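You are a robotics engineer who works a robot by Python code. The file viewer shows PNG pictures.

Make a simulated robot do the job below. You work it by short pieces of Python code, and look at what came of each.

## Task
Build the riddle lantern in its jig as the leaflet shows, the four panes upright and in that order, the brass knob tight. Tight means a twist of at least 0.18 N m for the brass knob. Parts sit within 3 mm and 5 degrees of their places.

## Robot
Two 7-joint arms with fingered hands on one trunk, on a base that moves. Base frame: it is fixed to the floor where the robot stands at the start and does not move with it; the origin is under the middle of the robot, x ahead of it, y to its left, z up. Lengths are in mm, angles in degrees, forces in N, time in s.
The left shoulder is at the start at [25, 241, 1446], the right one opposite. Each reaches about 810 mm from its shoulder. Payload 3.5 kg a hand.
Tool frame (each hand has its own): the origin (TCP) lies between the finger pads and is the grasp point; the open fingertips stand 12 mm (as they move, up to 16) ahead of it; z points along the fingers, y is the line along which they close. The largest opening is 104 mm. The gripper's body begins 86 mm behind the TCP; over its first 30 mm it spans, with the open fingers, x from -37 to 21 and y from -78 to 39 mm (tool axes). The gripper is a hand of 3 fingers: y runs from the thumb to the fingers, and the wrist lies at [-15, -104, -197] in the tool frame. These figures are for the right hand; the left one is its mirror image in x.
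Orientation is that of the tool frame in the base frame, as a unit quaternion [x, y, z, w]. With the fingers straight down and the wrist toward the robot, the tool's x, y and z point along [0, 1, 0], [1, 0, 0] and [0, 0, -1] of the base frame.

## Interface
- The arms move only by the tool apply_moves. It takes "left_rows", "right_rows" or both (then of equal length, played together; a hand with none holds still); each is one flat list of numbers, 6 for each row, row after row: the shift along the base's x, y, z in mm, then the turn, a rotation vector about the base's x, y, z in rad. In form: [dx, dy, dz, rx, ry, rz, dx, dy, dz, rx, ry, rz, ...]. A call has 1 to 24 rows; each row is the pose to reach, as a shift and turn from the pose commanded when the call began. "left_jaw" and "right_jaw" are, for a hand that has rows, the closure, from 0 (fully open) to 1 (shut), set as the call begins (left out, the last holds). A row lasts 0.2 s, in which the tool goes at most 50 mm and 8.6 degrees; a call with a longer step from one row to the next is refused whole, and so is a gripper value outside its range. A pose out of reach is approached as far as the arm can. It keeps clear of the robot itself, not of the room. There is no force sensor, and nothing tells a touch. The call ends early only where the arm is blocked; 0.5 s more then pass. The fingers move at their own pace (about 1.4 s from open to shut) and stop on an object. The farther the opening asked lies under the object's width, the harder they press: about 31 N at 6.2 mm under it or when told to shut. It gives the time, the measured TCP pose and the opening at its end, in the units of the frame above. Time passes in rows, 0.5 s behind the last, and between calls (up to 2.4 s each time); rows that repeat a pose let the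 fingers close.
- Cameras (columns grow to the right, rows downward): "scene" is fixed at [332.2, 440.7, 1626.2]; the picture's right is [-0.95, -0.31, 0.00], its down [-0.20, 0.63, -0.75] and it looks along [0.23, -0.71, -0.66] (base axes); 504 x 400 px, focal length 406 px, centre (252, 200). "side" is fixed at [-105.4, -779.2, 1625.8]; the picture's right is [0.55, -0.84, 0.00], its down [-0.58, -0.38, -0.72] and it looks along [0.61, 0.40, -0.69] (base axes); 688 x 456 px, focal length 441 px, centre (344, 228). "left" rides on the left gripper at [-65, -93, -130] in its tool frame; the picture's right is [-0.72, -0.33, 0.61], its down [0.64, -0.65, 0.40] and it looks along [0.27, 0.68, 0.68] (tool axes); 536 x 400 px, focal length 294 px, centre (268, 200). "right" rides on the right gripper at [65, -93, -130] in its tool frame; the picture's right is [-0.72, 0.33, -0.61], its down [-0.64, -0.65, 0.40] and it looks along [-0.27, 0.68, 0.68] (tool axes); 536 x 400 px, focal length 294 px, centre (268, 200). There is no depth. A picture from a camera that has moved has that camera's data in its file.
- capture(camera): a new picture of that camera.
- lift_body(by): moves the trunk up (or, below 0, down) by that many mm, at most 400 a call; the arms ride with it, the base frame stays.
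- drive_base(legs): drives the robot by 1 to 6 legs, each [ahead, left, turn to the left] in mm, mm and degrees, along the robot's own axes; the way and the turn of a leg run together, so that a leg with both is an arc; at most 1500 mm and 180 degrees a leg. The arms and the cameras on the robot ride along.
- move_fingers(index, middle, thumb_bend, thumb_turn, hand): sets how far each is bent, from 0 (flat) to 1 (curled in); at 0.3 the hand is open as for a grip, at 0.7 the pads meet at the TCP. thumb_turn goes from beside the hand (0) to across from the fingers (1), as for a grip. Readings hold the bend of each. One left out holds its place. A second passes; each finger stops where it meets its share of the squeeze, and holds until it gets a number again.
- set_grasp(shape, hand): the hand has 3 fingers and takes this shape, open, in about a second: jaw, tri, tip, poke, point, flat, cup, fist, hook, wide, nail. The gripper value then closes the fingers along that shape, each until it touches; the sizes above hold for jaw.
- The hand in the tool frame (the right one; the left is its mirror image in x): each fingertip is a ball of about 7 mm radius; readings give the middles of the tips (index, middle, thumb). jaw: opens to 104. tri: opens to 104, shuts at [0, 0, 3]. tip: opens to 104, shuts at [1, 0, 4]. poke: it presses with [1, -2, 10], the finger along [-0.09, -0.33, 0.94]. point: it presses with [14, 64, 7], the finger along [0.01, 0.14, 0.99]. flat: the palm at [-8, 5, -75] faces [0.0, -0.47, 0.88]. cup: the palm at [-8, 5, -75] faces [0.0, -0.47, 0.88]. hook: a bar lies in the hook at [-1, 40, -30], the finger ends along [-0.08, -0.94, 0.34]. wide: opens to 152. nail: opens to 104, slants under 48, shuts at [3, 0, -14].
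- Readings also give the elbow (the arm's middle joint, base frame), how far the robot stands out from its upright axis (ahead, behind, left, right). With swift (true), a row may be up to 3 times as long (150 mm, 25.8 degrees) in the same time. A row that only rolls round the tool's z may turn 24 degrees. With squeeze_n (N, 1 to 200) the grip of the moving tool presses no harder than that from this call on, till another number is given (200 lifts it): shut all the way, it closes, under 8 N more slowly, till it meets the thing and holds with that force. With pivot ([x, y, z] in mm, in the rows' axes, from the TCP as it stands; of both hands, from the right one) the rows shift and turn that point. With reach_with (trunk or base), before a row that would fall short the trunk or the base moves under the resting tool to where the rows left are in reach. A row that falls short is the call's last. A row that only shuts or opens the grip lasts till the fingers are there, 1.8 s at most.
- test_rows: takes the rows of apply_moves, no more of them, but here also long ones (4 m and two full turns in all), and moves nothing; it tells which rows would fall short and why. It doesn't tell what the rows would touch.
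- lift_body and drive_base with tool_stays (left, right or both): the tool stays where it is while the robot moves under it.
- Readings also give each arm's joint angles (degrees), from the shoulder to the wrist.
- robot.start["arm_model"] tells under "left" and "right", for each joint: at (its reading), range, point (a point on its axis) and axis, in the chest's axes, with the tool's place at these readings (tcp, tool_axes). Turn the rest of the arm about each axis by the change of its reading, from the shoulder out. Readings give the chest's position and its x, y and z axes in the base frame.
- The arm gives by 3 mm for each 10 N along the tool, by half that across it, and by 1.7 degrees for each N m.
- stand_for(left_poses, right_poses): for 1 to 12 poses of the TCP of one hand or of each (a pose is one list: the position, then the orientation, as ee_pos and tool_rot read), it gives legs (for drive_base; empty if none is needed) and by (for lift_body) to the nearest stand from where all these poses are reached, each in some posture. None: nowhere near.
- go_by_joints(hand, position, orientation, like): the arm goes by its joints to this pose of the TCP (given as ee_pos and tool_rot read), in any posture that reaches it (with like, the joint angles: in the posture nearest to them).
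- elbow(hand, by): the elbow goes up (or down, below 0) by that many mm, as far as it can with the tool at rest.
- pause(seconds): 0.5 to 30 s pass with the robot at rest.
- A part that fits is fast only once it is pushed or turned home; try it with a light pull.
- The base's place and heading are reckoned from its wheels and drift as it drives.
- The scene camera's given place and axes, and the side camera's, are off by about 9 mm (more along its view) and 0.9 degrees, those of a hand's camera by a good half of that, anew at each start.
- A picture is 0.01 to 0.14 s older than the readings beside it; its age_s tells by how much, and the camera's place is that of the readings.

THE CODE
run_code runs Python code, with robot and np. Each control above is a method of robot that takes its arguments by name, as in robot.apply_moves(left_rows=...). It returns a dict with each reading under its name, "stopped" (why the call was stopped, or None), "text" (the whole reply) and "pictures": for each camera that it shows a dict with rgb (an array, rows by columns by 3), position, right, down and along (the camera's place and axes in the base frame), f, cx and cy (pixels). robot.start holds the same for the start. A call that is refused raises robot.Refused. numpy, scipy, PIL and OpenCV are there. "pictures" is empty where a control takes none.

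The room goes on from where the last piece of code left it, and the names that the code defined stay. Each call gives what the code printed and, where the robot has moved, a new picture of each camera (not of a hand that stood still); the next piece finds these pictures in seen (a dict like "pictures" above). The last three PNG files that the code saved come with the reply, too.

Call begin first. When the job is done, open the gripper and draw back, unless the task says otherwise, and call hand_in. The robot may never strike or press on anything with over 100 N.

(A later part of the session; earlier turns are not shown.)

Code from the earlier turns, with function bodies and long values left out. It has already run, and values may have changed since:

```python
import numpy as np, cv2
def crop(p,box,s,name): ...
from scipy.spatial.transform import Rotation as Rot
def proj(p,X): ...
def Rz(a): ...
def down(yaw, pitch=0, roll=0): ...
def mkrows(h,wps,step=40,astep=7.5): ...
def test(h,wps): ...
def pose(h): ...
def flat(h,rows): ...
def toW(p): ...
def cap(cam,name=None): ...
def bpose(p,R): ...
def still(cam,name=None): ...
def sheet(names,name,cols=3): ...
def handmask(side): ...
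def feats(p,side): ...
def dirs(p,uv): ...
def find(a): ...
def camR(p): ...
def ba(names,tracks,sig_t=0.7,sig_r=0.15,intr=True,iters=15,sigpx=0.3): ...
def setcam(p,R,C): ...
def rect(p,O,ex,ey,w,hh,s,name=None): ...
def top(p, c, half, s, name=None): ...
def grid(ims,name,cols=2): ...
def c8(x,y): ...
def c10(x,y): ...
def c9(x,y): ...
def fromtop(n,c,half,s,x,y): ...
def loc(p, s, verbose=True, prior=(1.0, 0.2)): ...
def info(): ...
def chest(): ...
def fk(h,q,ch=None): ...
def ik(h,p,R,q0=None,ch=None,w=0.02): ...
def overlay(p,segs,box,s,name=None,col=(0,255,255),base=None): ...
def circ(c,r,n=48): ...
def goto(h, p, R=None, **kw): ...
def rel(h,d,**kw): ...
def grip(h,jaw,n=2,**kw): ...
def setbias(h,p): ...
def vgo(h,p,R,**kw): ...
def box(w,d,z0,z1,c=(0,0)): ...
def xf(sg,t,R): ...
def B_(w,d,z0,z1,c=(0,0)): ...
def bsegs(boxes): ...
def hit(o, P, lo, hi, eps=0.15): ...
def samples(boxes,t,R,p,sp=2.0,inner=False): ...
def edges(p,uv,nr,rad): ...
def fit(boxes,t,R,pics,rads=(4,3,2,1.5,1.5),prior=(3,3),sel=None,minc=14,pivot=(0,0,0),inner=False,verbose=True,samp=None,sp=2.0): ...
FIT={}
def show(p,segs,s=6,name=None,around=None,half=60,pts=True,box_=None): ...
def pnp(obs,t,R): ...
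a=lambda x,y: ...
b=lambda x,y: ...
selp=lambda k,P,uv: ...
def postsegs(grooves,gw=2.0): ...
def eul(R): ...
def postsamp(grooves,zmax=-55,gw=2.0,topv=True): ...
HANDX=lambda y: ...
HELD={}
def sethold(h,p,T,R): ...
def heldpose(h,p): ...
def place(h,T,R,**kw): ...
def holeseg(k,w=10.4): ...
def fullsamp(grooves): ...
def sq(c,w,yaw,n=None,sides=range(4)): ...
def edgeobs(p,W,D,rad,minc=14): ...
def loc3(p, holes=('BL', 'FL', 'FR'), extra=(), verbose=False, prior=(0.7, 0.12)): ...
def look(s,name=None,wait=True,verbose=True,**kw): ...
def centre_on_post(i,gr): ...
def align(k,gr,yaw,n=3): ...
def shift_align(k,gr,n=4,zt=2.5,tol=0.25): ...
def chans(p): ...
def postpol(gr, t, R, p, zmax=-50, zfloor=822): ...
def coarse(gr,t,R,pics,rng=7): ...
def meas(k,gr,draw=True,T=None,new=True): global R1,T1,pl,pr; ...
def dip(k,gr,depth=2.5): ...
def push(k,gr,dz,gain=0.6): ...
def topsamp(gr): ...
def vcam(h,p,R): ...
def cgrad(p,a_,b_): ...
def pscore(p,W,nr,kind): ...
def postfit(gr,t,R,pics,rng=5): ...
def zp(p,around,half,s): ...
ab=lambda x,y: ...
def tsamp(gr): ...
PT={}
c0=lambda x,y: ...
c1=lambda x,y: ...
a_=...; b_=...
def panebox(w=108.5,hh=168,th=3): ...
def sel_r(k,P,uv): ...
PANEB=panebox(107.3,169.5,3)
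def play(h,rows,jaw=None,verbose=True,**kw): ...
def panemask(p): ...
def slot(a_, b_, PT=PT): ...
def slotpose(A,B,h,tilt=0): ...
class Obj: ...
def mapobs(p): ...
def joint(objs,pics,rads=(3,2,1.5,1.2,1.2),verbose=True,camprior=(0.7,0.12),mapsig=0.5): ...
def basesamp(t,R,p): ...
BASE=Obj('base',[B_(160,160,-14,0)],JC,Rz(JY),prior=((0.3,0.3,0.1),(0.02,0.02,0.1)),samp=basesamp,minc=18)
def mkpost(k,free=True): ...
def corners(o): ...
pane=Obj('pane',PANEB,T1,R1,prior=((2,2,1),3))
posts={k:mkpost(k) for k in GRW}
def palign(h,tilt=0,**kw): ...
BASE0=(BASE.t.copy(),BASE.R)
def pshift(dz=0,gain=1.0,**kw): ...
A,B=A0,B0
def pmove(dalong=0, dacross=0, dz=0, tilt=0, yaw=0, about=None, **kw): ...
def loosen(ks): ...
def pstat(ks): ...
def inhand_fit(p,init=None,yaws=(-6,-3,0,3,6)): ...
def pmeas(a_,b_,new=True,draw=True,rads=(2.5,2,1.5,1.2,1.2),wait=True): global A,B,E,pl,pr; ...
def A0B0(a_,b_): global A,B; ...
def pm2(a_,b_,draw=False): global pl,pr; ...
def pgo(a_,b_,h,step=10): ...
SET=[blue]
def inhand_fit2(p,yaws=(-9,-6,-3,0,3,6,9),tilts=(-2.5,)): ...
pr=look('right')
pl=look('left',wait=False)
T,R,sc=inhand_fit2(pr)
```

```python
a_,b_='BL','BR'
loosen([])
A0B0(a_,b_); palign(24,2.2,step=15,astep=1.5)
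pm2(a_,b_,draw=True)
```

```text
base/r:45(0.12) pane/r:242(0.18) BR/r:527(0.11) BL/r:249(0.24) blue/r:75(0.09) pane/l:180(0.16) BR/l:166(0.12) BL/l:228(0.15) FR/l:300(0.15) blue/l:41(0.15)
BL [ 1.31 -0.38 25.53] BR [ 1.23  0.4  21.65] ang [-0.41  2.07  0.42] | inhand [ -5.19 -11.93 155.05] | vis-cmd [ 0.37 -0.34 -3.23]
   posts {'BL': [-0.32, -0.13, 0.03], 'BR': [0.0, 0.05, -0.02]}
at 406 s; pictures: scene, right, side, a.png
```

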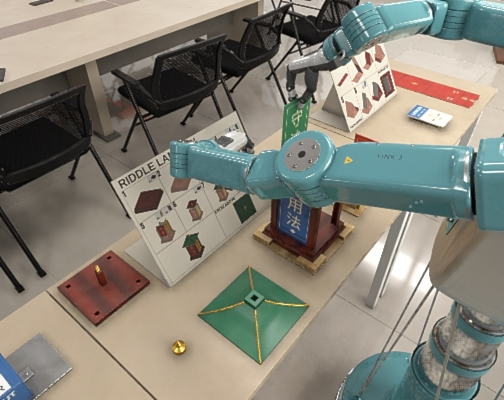

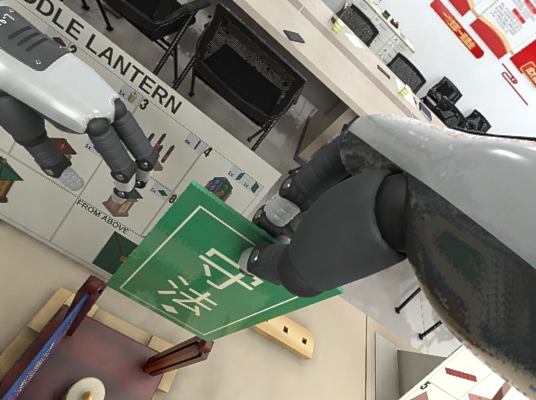

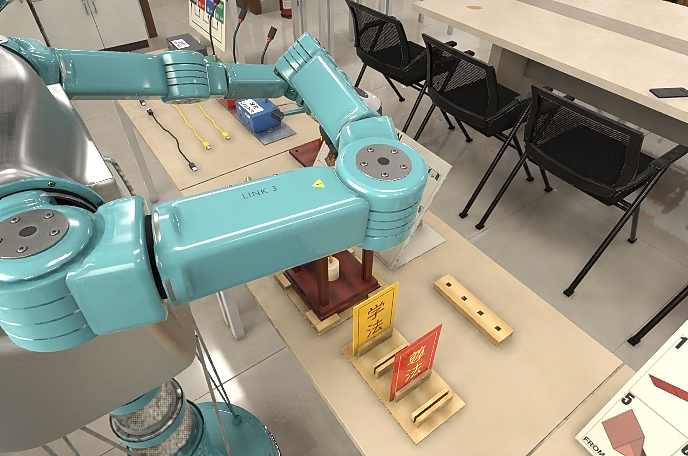

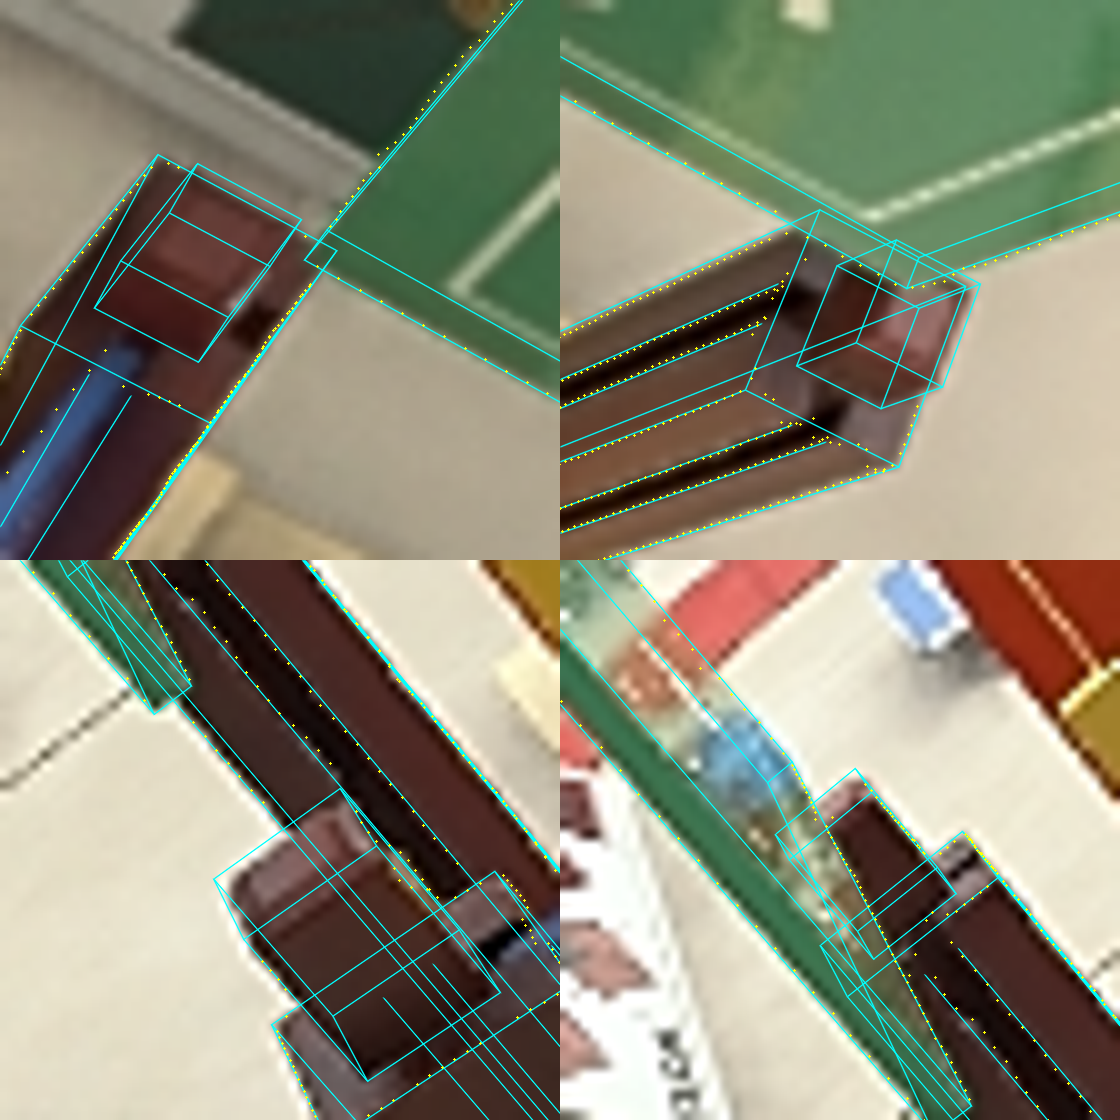

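```python
def fine(hB,al=-0.25,gain=1.0,step=4):
    yw=np.degrees((E[1,1]-E[0,1])/107.3)
    pmove((al-E[:,0].mean())*gain,-E[1,1]*gain,hB-E[1,2],yaw=-yw*gain,about=1,step=step)
def good(): return np.abs(E[:,1]).max()<0.36 and -0.65<E[:,0].mean()<0.25
fine(16); pm2(a_,b_)
if abs(E[:,0].mean())<1.1:
    fine(2.5); pm2(a_,b_)
    for it in range(4):
        if good(): break
        fine(2.5,gain=0.8); pm2(a_,b_)
pmeas(a_,b_,new=False)
```

```text
BL [-1.96 -1.09 21.33] BR [-2.12  2.13 16.36] ang [-0.46  2.66  1.72] | inhand [ -3.5  -12.42 154.97] | vis-cmd [ 1.29 -0.13 -2.49]
   posts {'BL': [-0.35, -0.02, 0.04], 'BR': [0.07, 0.15, -0.02]}
base/r:43(0.13) pane/r:243(0.11) BR/r:512(0.11) BL/r:258(0.20) blue/r:73(0.10) pane/l:182(0.14) BR/l:156(0.12) BL/l:227(0.17) FR/l:301(0.13) blue/l:41(0.14)
BL [-1.97 -1.09 21.37] BR [-2.13  2.12 16.39] ang [-0.45  2.66  1.72] | inhand [ -3.49 -12.43 154.95] | vis-cmd [ 1.29 -0.13 -2.47]
at 407 s; pictures: scene, right, side, a.png
```

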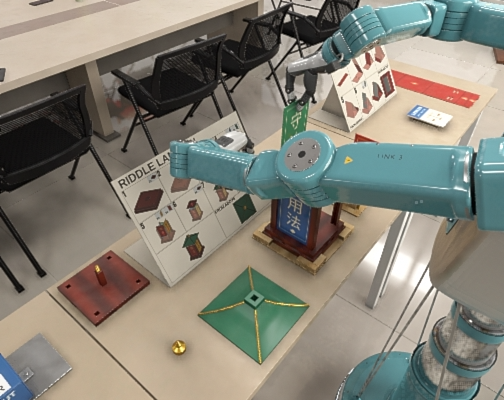

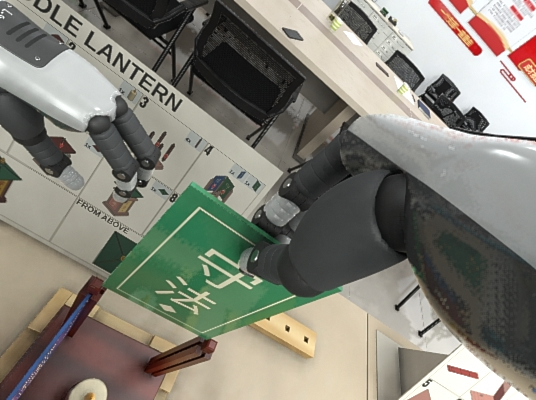

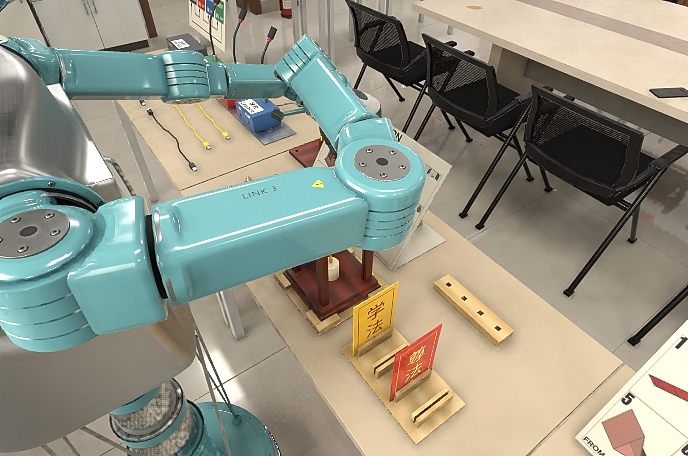

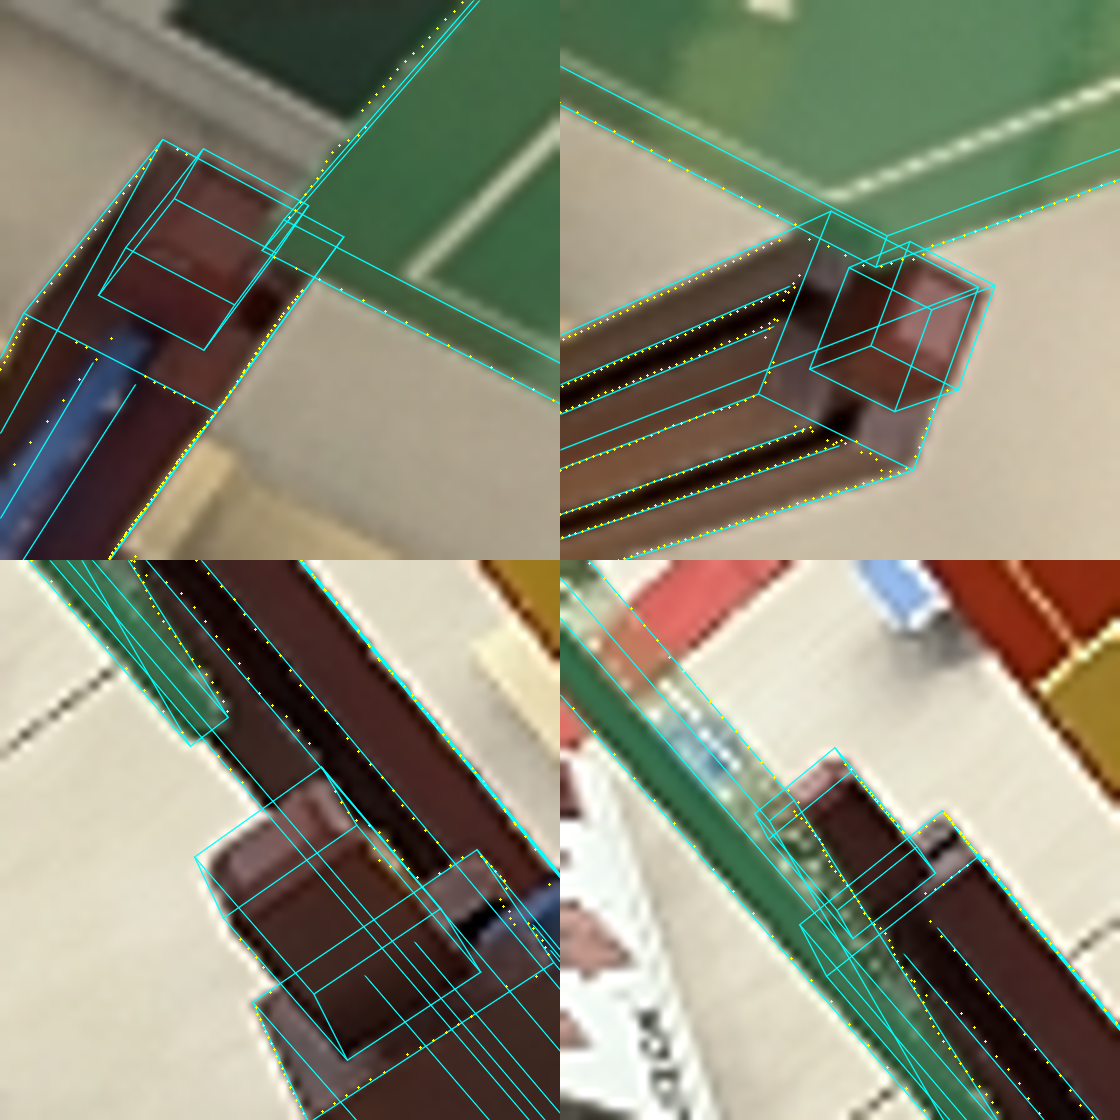

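```python
for it in range(4):
    fine(16); pm2(a_,b_)
    if abs(E[:,0].mean()+0.25)<0.6 and np.abs(E[:,1]).max()<0.9: break
else: raise RuntimeError('no settle')
fine(2.5); pm2(a_,b_)
for it in range(4):
    if good(): break
    fine(2.5,gain=0.8); pm2(a_,b_)
pmeas(a_,b_,new=False)
```

```text
BL [-0.28 -0.38 21.03] BR [-0.41 -0.02 15.84] ang [-0.5   2.77  0.19] | inhand [ -3.3  -12.49 155.06] | vis-cmd [ 1.18 -0.37 -2.44]
   posts {'BL': [-0.29, -0.17, 0.02], 'BR': [0.12, 0.14, -0.01]}
BL [-0.44 -0.23  7.55] BR [-0.56 -0.71  2.52] ang [-0.7   2.69 -0.25] | inhand [ -3.32 -12.74 155.03] | vis-cmd [ 1.04  0.01 -2.5 ]
   posts {'BL': [-0.32, -0.0, 0.04], 'BR': [0.07, 0.12, -0.02]}
BL [-0.53 -0.24  7.63] BR [-0.65 -0.69  2.56] ang [-0.7   2.7  -0.25] | inhand [ -3.27 -12.73 155.07] | vis-cmd [ 0.67  0.17 -2.39]
   posts {'BL': [-0.29, -0.12, 0.04], 'BR': [0.1, 0.08, -0.01]}
BL [0.28 0.48 7.33] BR [ 0.15 -0.02  2.21] ang [-0.7   2.73 -0.27] | inhand [ -3.24 -12.74 155.1 ] | vis-cmd [ 0.93 -0.41 -2.63]
   posts {'BL': [-0.27, -0.09, 0.02], 'BR': [0.09, 0.11, -0.01]}
BL [0.2  0.52 8.15] BR [0.08 0.05 2.97] ang [-0.69  2.77 -0.25] | inhand [ -3.16 -12.77 155.05] | vis-cmd [ 1.13 -0.85 -2.17]
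   posts {'BL': [-0.32, -0.1, 0.03], 'BR': [0.09, 0.07, -0.01]}
BL [-0.37 -0.6   7.85] BR [-0.5  -0.13  2.72] ang [-0.7   2.74  0.25] | inhand [ -3.23 -12.79 154.95] | vis-cmd [ 0.79 -0.41 -2.07]
   posts {'BL': [-0.32, -0.01, 0.05], 'BR': [0.1, 0.17, -0.01]}
base/r:47(0.12) pane/r:239(0.13) BR/r:493(0.12) BL/r:242(0.23) blue/r:73(0.16) pane/l:190(0.14) BR/l:141(0.13) BL/l:228(0.15) FR/l:302(0.14) blue/l:41(0.16)
BL [-0.37 -0.61  7.88] BR [-0.49 -0.13  2.76] ang [-0.7   2.74  0.26] | inhand [ -3.23 -12.8  154.93] | vis-cmd [ 0.79 -0.4  -2.05]
at 413 s; pictures: scene, right, side, a.png
```

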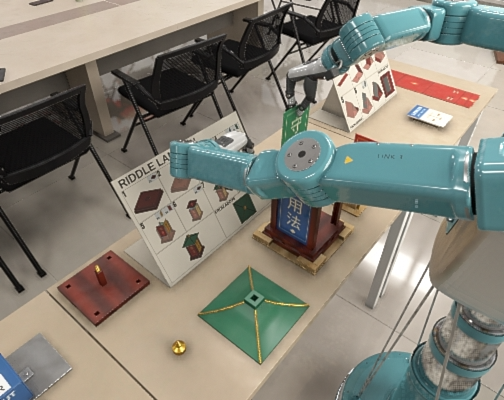

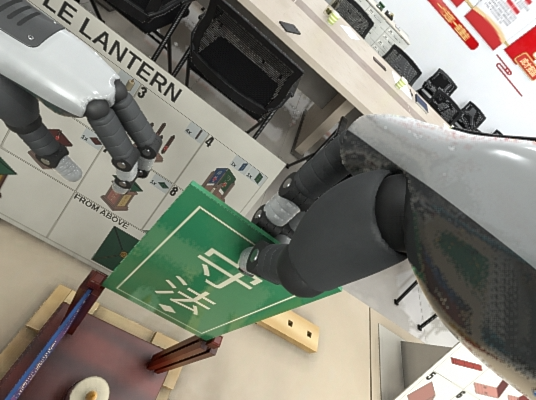

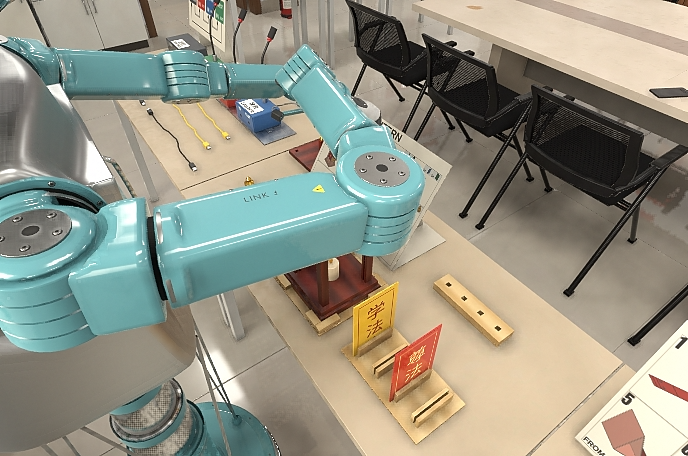

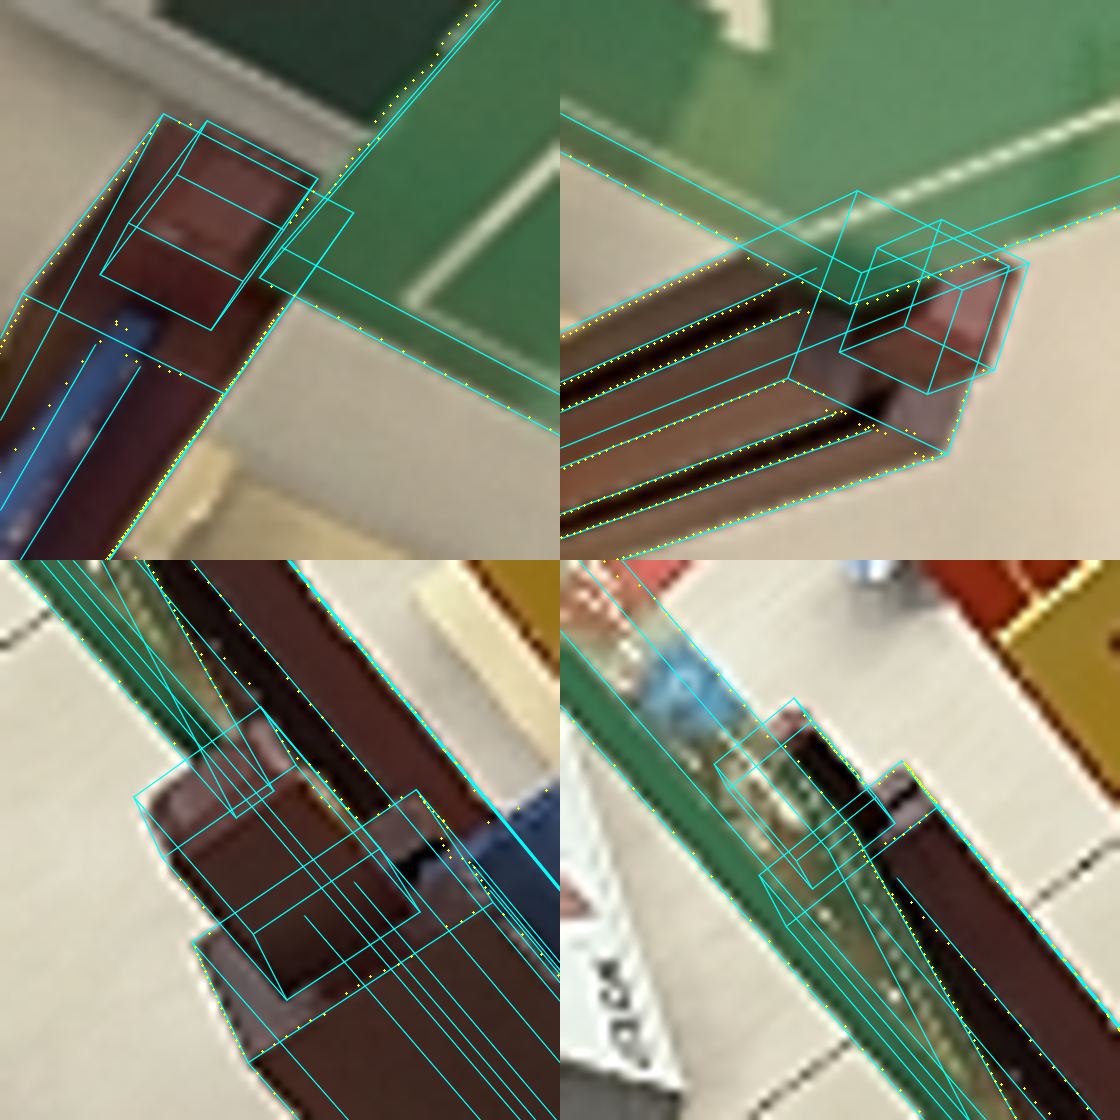

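```python
pmove(0,0,-4.5,step=1.5); loosen([b_]); pm2(a_,b_,draw=True)
```

```text
base/r:46(0.10) pane/r:233(0.13) BR/r:488(0.11) BL/r:233(0.25) blue/r:74(0.10) pane/l:184(0.17) BR/l:137(0.10) BL/l:228(0.13) FR/l:303(0.14) blue/l:41(0.16)
BL [-0.35 -0.33  2.45] BR [-0.47  0.18 -2.61] ang [-0.7   2.7   0.27] | inhand [ -3.22 -12.77 155.02] | vis-cmd [ 1.08 -0.33 -2.88]
   posts {'BL': [-0.26, -0.11, 0.02], 'BR': [0.13, 0.28, -0.01]}
at 414 s; pictures: scene, right, side, a.png
```

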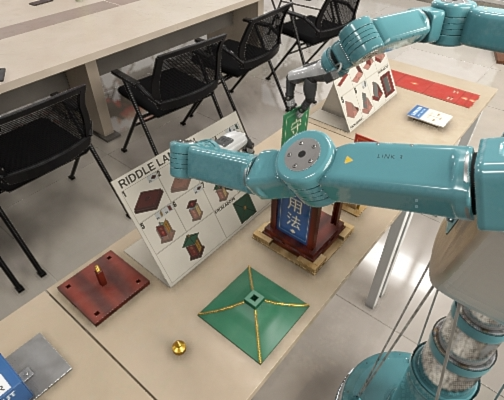

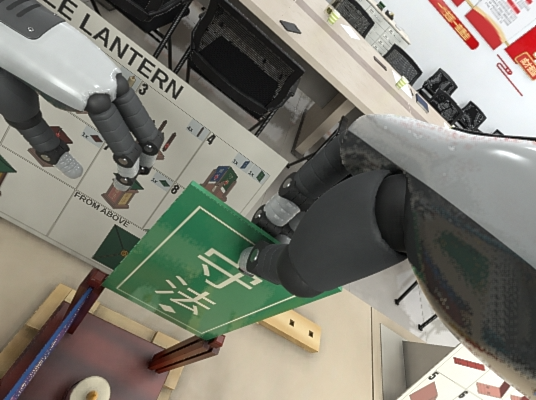

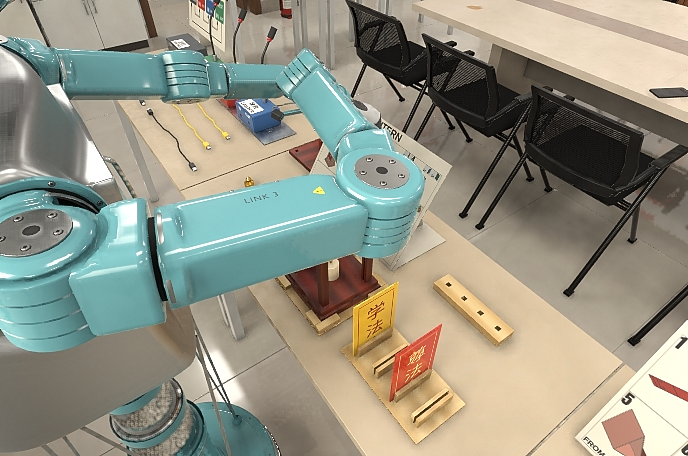

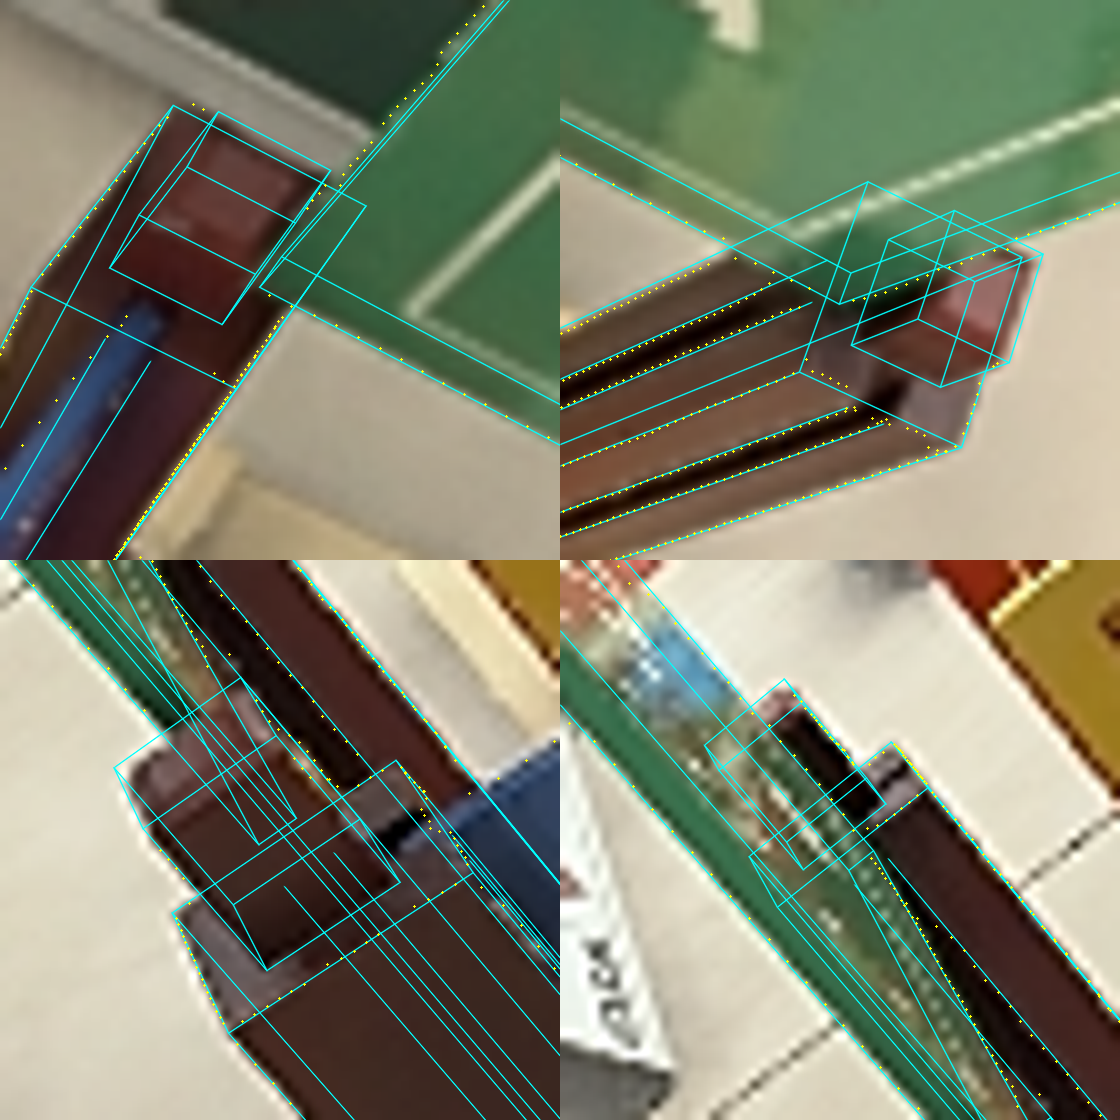

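```python
def second():
    for it in range(5):
        if abs(E[0,1])<0.3 and -0.45<E[0,0]<0.8: break
        pmove((0.2-E[0,0])*0.9,-E[0,1]*0.9,1.6-E[0,2],step=2); pm2(a_,b_)
    else: raise RuntimeError('no settle')
    pmove(0,0,-E[0,2]-2.0,step=1.2); loosen([a_,b_]); pm2(a_,b_,draw=True)
second()
```

```text
BL [0.02 0.75 1.6 ] BR [-0.14 -0.3  -4.12] ang [-0.64  3.06 -0.56] | inhand [ -2.32 -12.53 154.95] | vis-cmd [ 0.62 -1.3  -3.36]
   posts {'BL': [-0.26, -0.13, 0.02], 'BR': [-0.25, -0.02, -0.02]}
BL [-0.07  1.3   2.79] BR [-0.23 -0.35 -2.99] ang [-0.57  3.09 -0.89] | inhand [ -2.21 -12.32 154.97] | vis-cmd [ 1.29 -1.16 -2.19]
   posts {'BL': [-0.29, -0.17, 0.02], 'BR': [-0.16, -0.08, -0.01]}
BL [-0.24  0.02  1.27] BR [-0.39 -0.43 -4.51] ang [-0.57  3.09 -0.24] | inhand [ -2.15 -12.26 155.02] | vis-cmd [ 1.28 -0.76 -2.48]
   posts {'BL': [-0.19, -0.16, 0.04], 'BR': [-1.28, -0.06, -0.02]}
base/r:45(0.12) pane/r:236(0.13) BR/r:483(0.10) BL/r:225(0.17) blue/r:76(0.12) pane/l:179(0.20) BR/l:133(0.10) BL/l:228(0.18) FR/l:302(0.13) blue/l:41(0.15)
BL [-0.27 -0.26 -2.42] BR [-0.43 -0.4  -8.12] ang [-0.48  3.04 -0.08] | inhand [ -2.19 -12.07 155.  ] | vis-cmd [ 0.93 -0.86 -2.89]
   posts {'BL': [-0.3, -0.11, 0.02], 'BR': [-1.3, -0.47, -0.02]}
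at 419 s; pictures: scene, right, side, a.png
```

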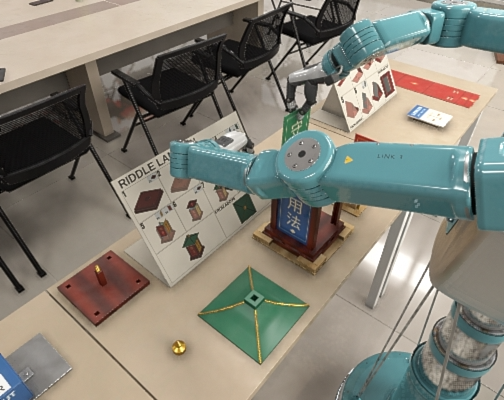

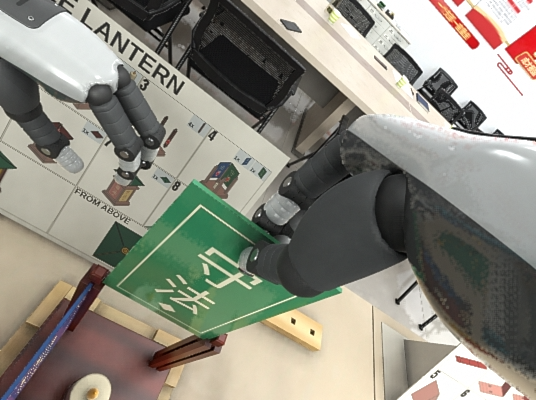

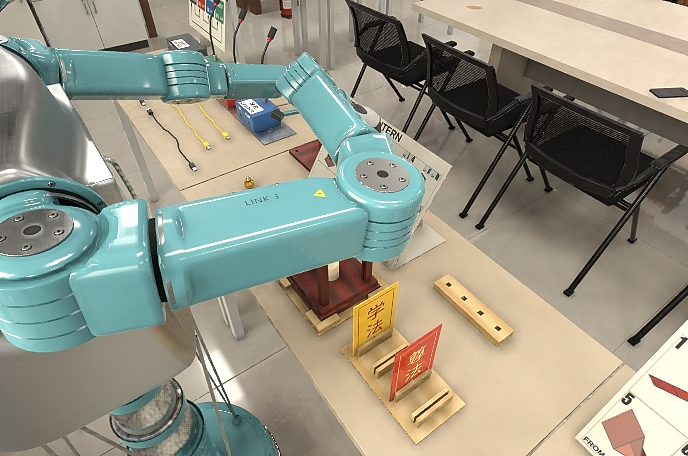

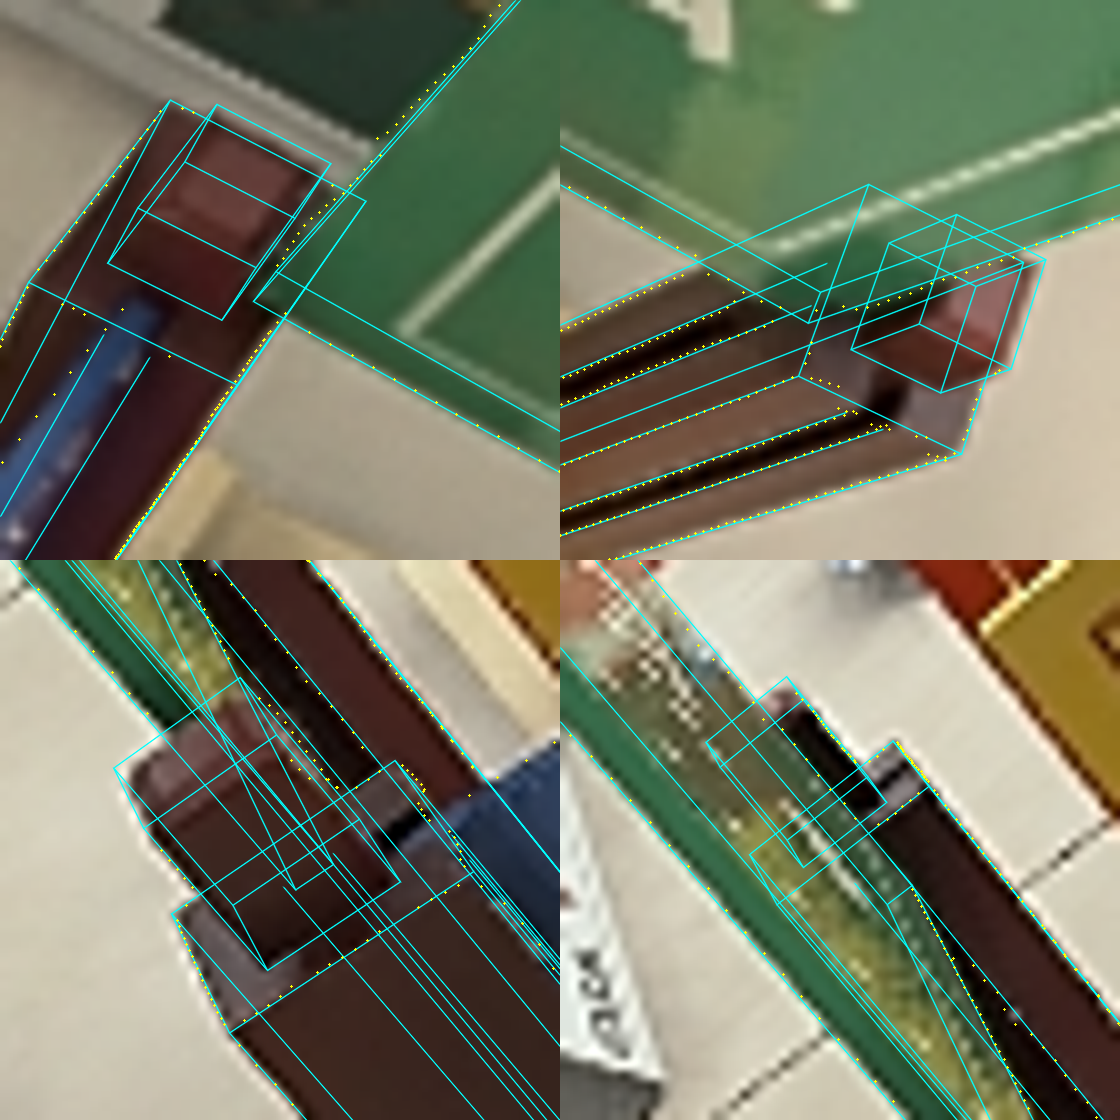

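```python
def slide():
    for hh,st in((-16,3),(-45,6)):
        A0B0(a_,b_); palign(hh,0,step=st,astep=0.6); pm2(a_,b_)
        if not(np.abs(E[:,:2]).max()<1.8 and abs(E[:,2].mean()-hh)<2.2): raise RuntimeError('check')
    sethold('right',pr,pane.t,pane.R)
    for hh in(-100,-150):
        pgo(a_,b_,hh); pm2(a_,b_); setbias('right',pr)
        if not(np.abs(E[:,:2]).max()<2.2 and abs(E[:,2].mean()-hh)<2.5): raise RuntimeError('check')
    pgo(a_,b_,-167,step=4); pm2(a_,b_)
    crop(pr,(0,130,380,400),3,'a.png')
slide()
```

```text
BL [ -0.91   0.56 -15.8 ] BR [ -0.91   0.64 -16.19] ang [0.02 0.21 0.04] | inhand [ -2.55 -12.93 154.8 ] | vis-cmd [ 1.28 -0.2  -3.01]
   posts {'BL': [-0.46, 0.22, 0.03], 'BR': [0.06, 0.44, -0.01]}
BL [  0.8    0.36 -44.63] BR [  0.8    0.53 -45.01] ang [-0.04  0.21  0.09] | inhand [ -0.86 -12.64 155.29] | vis-cmd [ 0.86 -1.65 -2.37]
   posts {'BL': [-1.47, -0.24, 0.03], 'BR': [0.31, -0.24, -0.01]}
BL [   0.63    0.05 -100.38] BR [  0.63   0.32 -99.83] ang [ 0.02 -0.3   0.14] | inhand [ -2.2  -12.2  155.33] | vis-cmd [ 0.83 -1.27 -2.46]
   posts {'BL': [-0.2, -0.12, 0.02], 'BR': [0.3, 0.3, -0.02]}
BL [  -0.83   -0.11 -148.96] BR [  -0.83    0.08 -149.96] ang [0.25 0.53 0.1 ] | inhand [ -0.59 -11.71 154.79] | vis-cmd [-0.52 -1.12 -2.52]
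   posts {'BL': [-0.66, -0.16, -0.01], 'BR': [-0.29, 0.2, -0.03]}
BL [   0.41    2.01 -167.21] BR [   0.41    2.16 -167.03] ang [ 0.54 -0.1   0.08] | inhand [ -1.35 -11.21 155.9 ] | vis-cmd [ 0.91 -0.5  -2.14]
   posts {'BL': [1.85, -0.2, 0.01], 'BR': [1.12, 0.2, -0.02]}
at 429 s; pictures: scene, right, side, a.png
```

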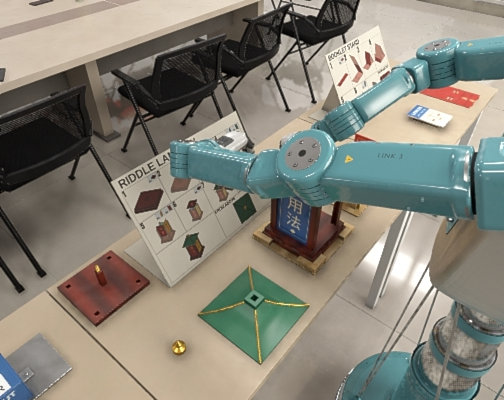

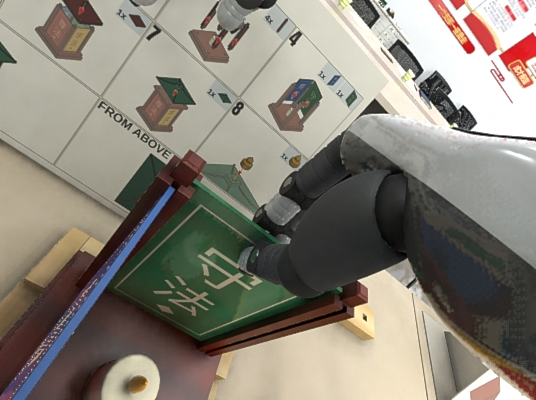

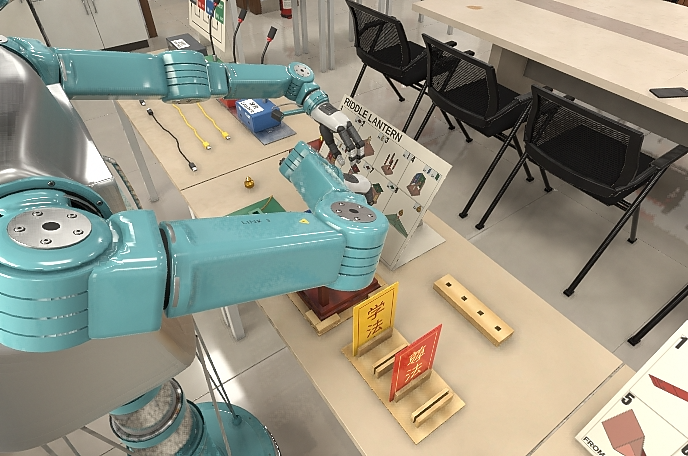

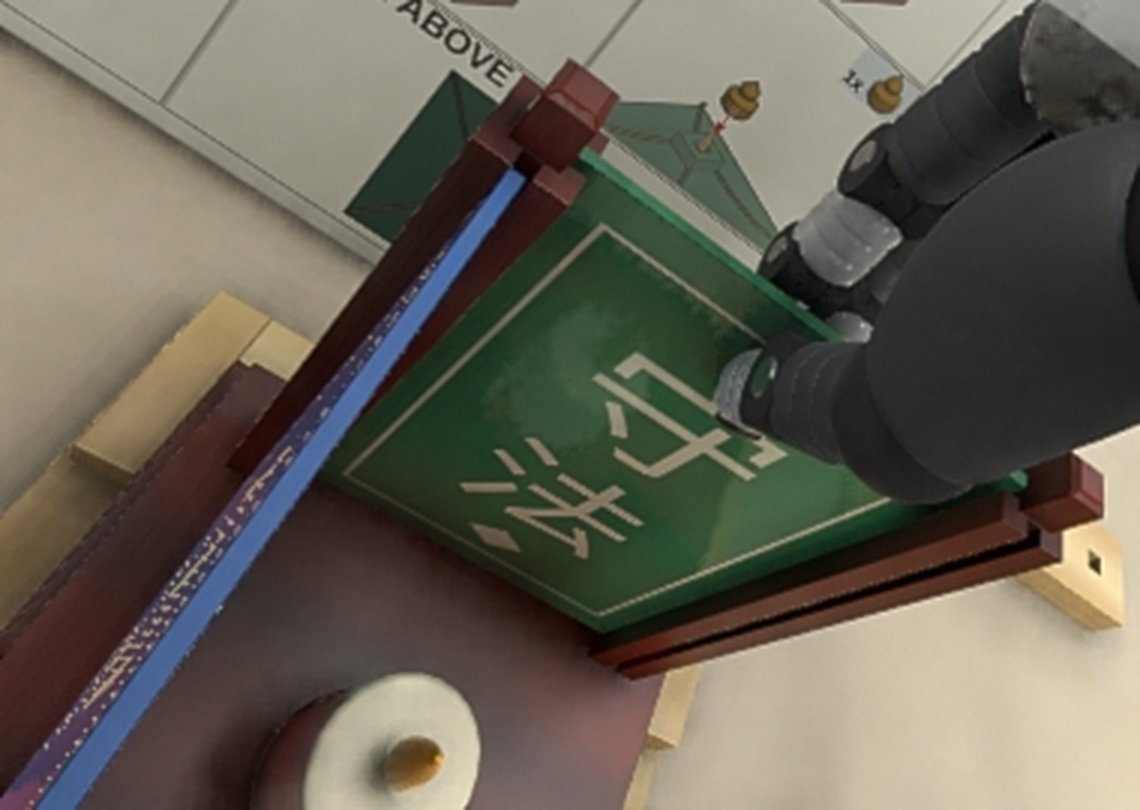

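```python
def release(d):
    rel('right',d,step=1.2)
    grip('right',0.85,n=2); grip('right',0.72,n=2)
    rel('right',[0,0,25],step=8); rel('right',[0,0,45],step=25)
def record(name):
    global pr,pl
    pr=look('right'); pl=look('left',wait=False)
    A0B0(a_,b_); T,R=slotpose(A,B,-170.5)
    o=Obj(name,PANEB,T,R,prior=((0.5,0.5,0.7),(0.2,0.2,0.2)),minc=pane.minc)
    loosen([a_,b_])
    for k in posts: posts[k].t,posts[k].R=PT[k]
    BASE.t,BASE.R=BASE0
    joint([BASE,o]+list(posts.values())+SET,[pr,pl])
    print(o.t,eul(o.R)); pstat(list(posts)); print({k:eul(posts[k].R) for k in posts})
    o.prior=None; SET.append(o); setbias('right',pr)
    crop(pr,(0,100,400,400),2.8,'a.png'); return o
release([-1.3,0,-2.5]); green=record('green')
```

```text
right at [ 613.12 -203.87  973.9 ] err [ 1.41 -0.87 -3.99] [0.01 0.02 0.06] gap 0.0 t 429.8
right at [ 613.05 -203.68  974.2 ] err [ 1.34 -0.68 -3.69] [0.01 0.02 0.06] gap 16.1 t 431.2
tips [[6.0, 15.3, 4.2], [-11.0, 14.1, 2.9], [0.0, -15.8, 2.9]] [0.64, 0.65, 0.64, 1.0]
right at [ 613.05 -203.68  974.2 ] err [ 1.34 -0.68 -3.69] [0.01 0.02 0.06] gap 29.7 t 432.2
tips [[5.8, 21.4, 4.3], [-11.2, 20.8, 3.7], [0.3, -22.3, 3.7]] [0.59, 0.59, 0.58, 1.0]
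right at [ 612.56 -203.23 1000.  ] err [ 0.85 -0.22 -2.89] [0.01 0.02 0.06] gap 29.7 t 433.5
right at [ 612.98 -202.64 1046.4 ] err [ 1.28  0.36 -1.49] [0.01 0.02 0.06] gap 29.7 t 434.4
loc3 right pts 210 edge 17 / 27 dx [ 0.13  0.74  0.67  0.06 -0.02 -0.01] sd [0.1  0.13 0.11] | vis-cmd [-0.03  0.12 -1.58] [-0.05  0.05  0.05]
loc3 left pts 33 edge 0 / 10 dx [-0.41  0.4  -0.53  0.    0.14 -0.11] sd [0.26 0.23 0.23] | vis-cmd [ 0.34 -0.26 -0.41] [-0.02  0.2  -0.21]
base/r:10(0.10) green/r:62(0.10) BR/r:69(0.30) BL/r:181(0.26) blue/r:78(0.20) green/l:36(0.11) BR/l:170(0.12) BL/l:229(0.16) FR/l:305(0.13) blue/l:41(0.14)
[ 611.66 -203.21  988.09] [  0.11   0.14 -91.27]
   posts {'BR': [-0.11, 0.01, -0.04], 'BL': [-0.07, -0.19, 0.02], 'FR': [-0.27, 0.03, -0.01], 'FL': [0.0, 0.0, 0.0]}
{'BR': array([ 0.03, -0.1 ,  0.11]), 'BL': array([ 0.06, -0.01, -0.56]), 'FR': array([ 0.13,  0.02, -1.23]), 'FL': array([ 0.01, -0.  ,  0.98])}
at 435 s; pictures: scene, right, side, a.png
```

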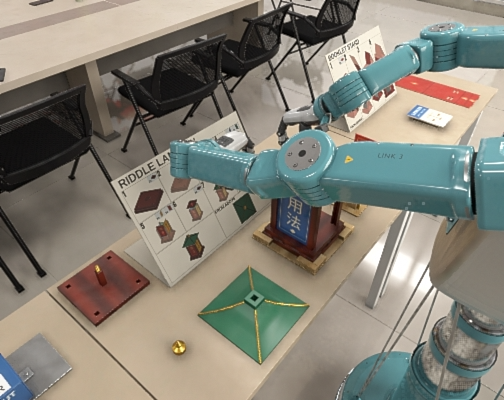

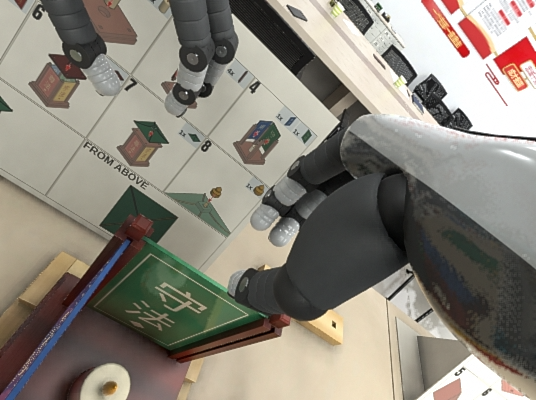

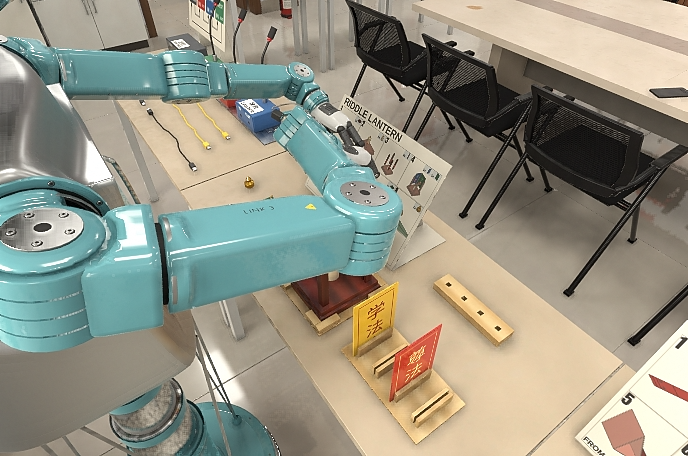

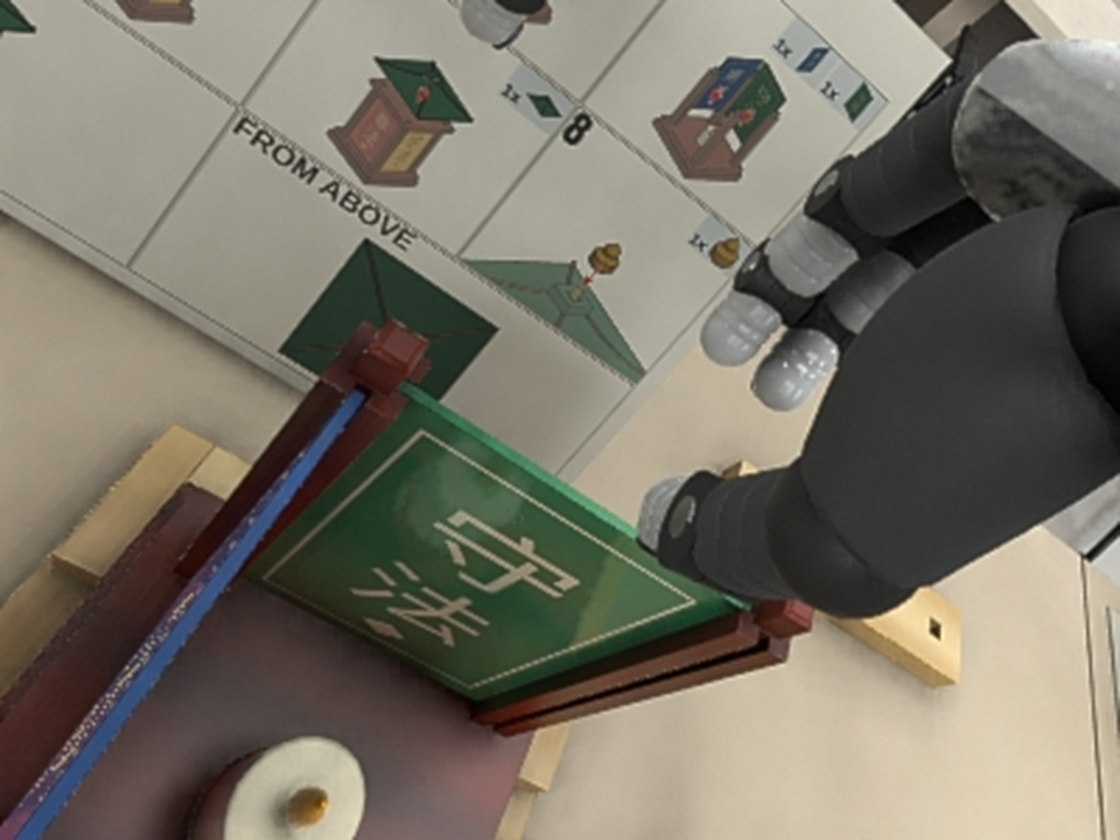

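```python
for k,yw in(('BR',-0.2),('BL',-0.7),('FL',0.0),('FR',-0.6)): PT[k]=(PT[k][0],Rz(yw))
loosen([])
play('left',mkrows('left',[([650,-30,1080],down(-75,28)),([540,10,1085],down(-35,28)),([490,-40,1070],down(2,28))],step=35,astep=7))
play('right',mkrows('right',[([600,-230,1090],down(5)),([535,-380,1090],down(89.2))],step=30,astep=7))
vgo('right',[528,-389,1010],down(89.2),jaw=0.7)
pr=look('right'); setbias('right',pr); pr['mask']=handmask('right')
T,R=fit(PANEB,[529.6,-389,954.4],Rz(-0.8)*Rot.from_euler('x',-1,degrees=True),[pr],rads=(4,3,2,1.5,1.2),prior=((2,3,0.2),(2,0.1,0.3)),sel=lambda k,P,uv:P[:,2]>-140)
print(T,eul(R), T+R.apply([0,0,-169.5]))
show(pr,xf(bsegs(PANEB),T,R),6,'a.png',box_=(90,215,290,345))
for p_,R_ in [([480,-172,1050],down(2,28)),([495,-172,1050],down(2,24))]:
    test('left',[(p_,R_)])
```

```text
left at [ 491.57  -39.42 1069.4 ] err [ 1.57  0.58 -0.6 ] [-0.04  0.06  0.03] gap 30.1 t 438.8
right at [ 536.12 -379.53 1086.3 ] err [ 1.12  0.47 -3.7 ] [-0.38  0.17  0.22] gap 29.8 t 442.9
right at [ 530.64 -389.46 1007.2 ] err [ 2.77 -0.37 -4.5 ] [-0.42  0.22  0.28] gap 31.6 t 443.8
loc3 right pts 2 edge 22 / 33 dx [ 0.48 -0.44  0.39 -0.04 -0.14 -0.06] sd [0.55 0.57 0.59] | vis-cmd [ 3.02  0.44 -5.34] [-0.41  0.07  0.31]
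fit n [128] inl 1.0 med 0.09 dx [ 0.2   0.32  0.   -0.38  0.05  0.05] sd [0.08 0.14 0.2  0.15 0.06 0.17]
[ 529.8  -388.68  954.4 ] [-1.38  0.05 -0.75] [ 529.61 -392.77  784.95]
every row is in reach
left fingertips at the last pose, as now bent (base frame): [[410.0, -341.0, 1057.0], [416.0, -325.0, 1057.0], [373.0, -322.0, 1036.0]]
every row is in reach
left fingertips at the last pose, as now bent (base frame): [[425.0, -346.0, 1055.0], [430.0, -330.0, 1055.0], [386.0, -327.0, 1038.0]]
at 444 s; pictures: scene, right, left, side, a.png
```

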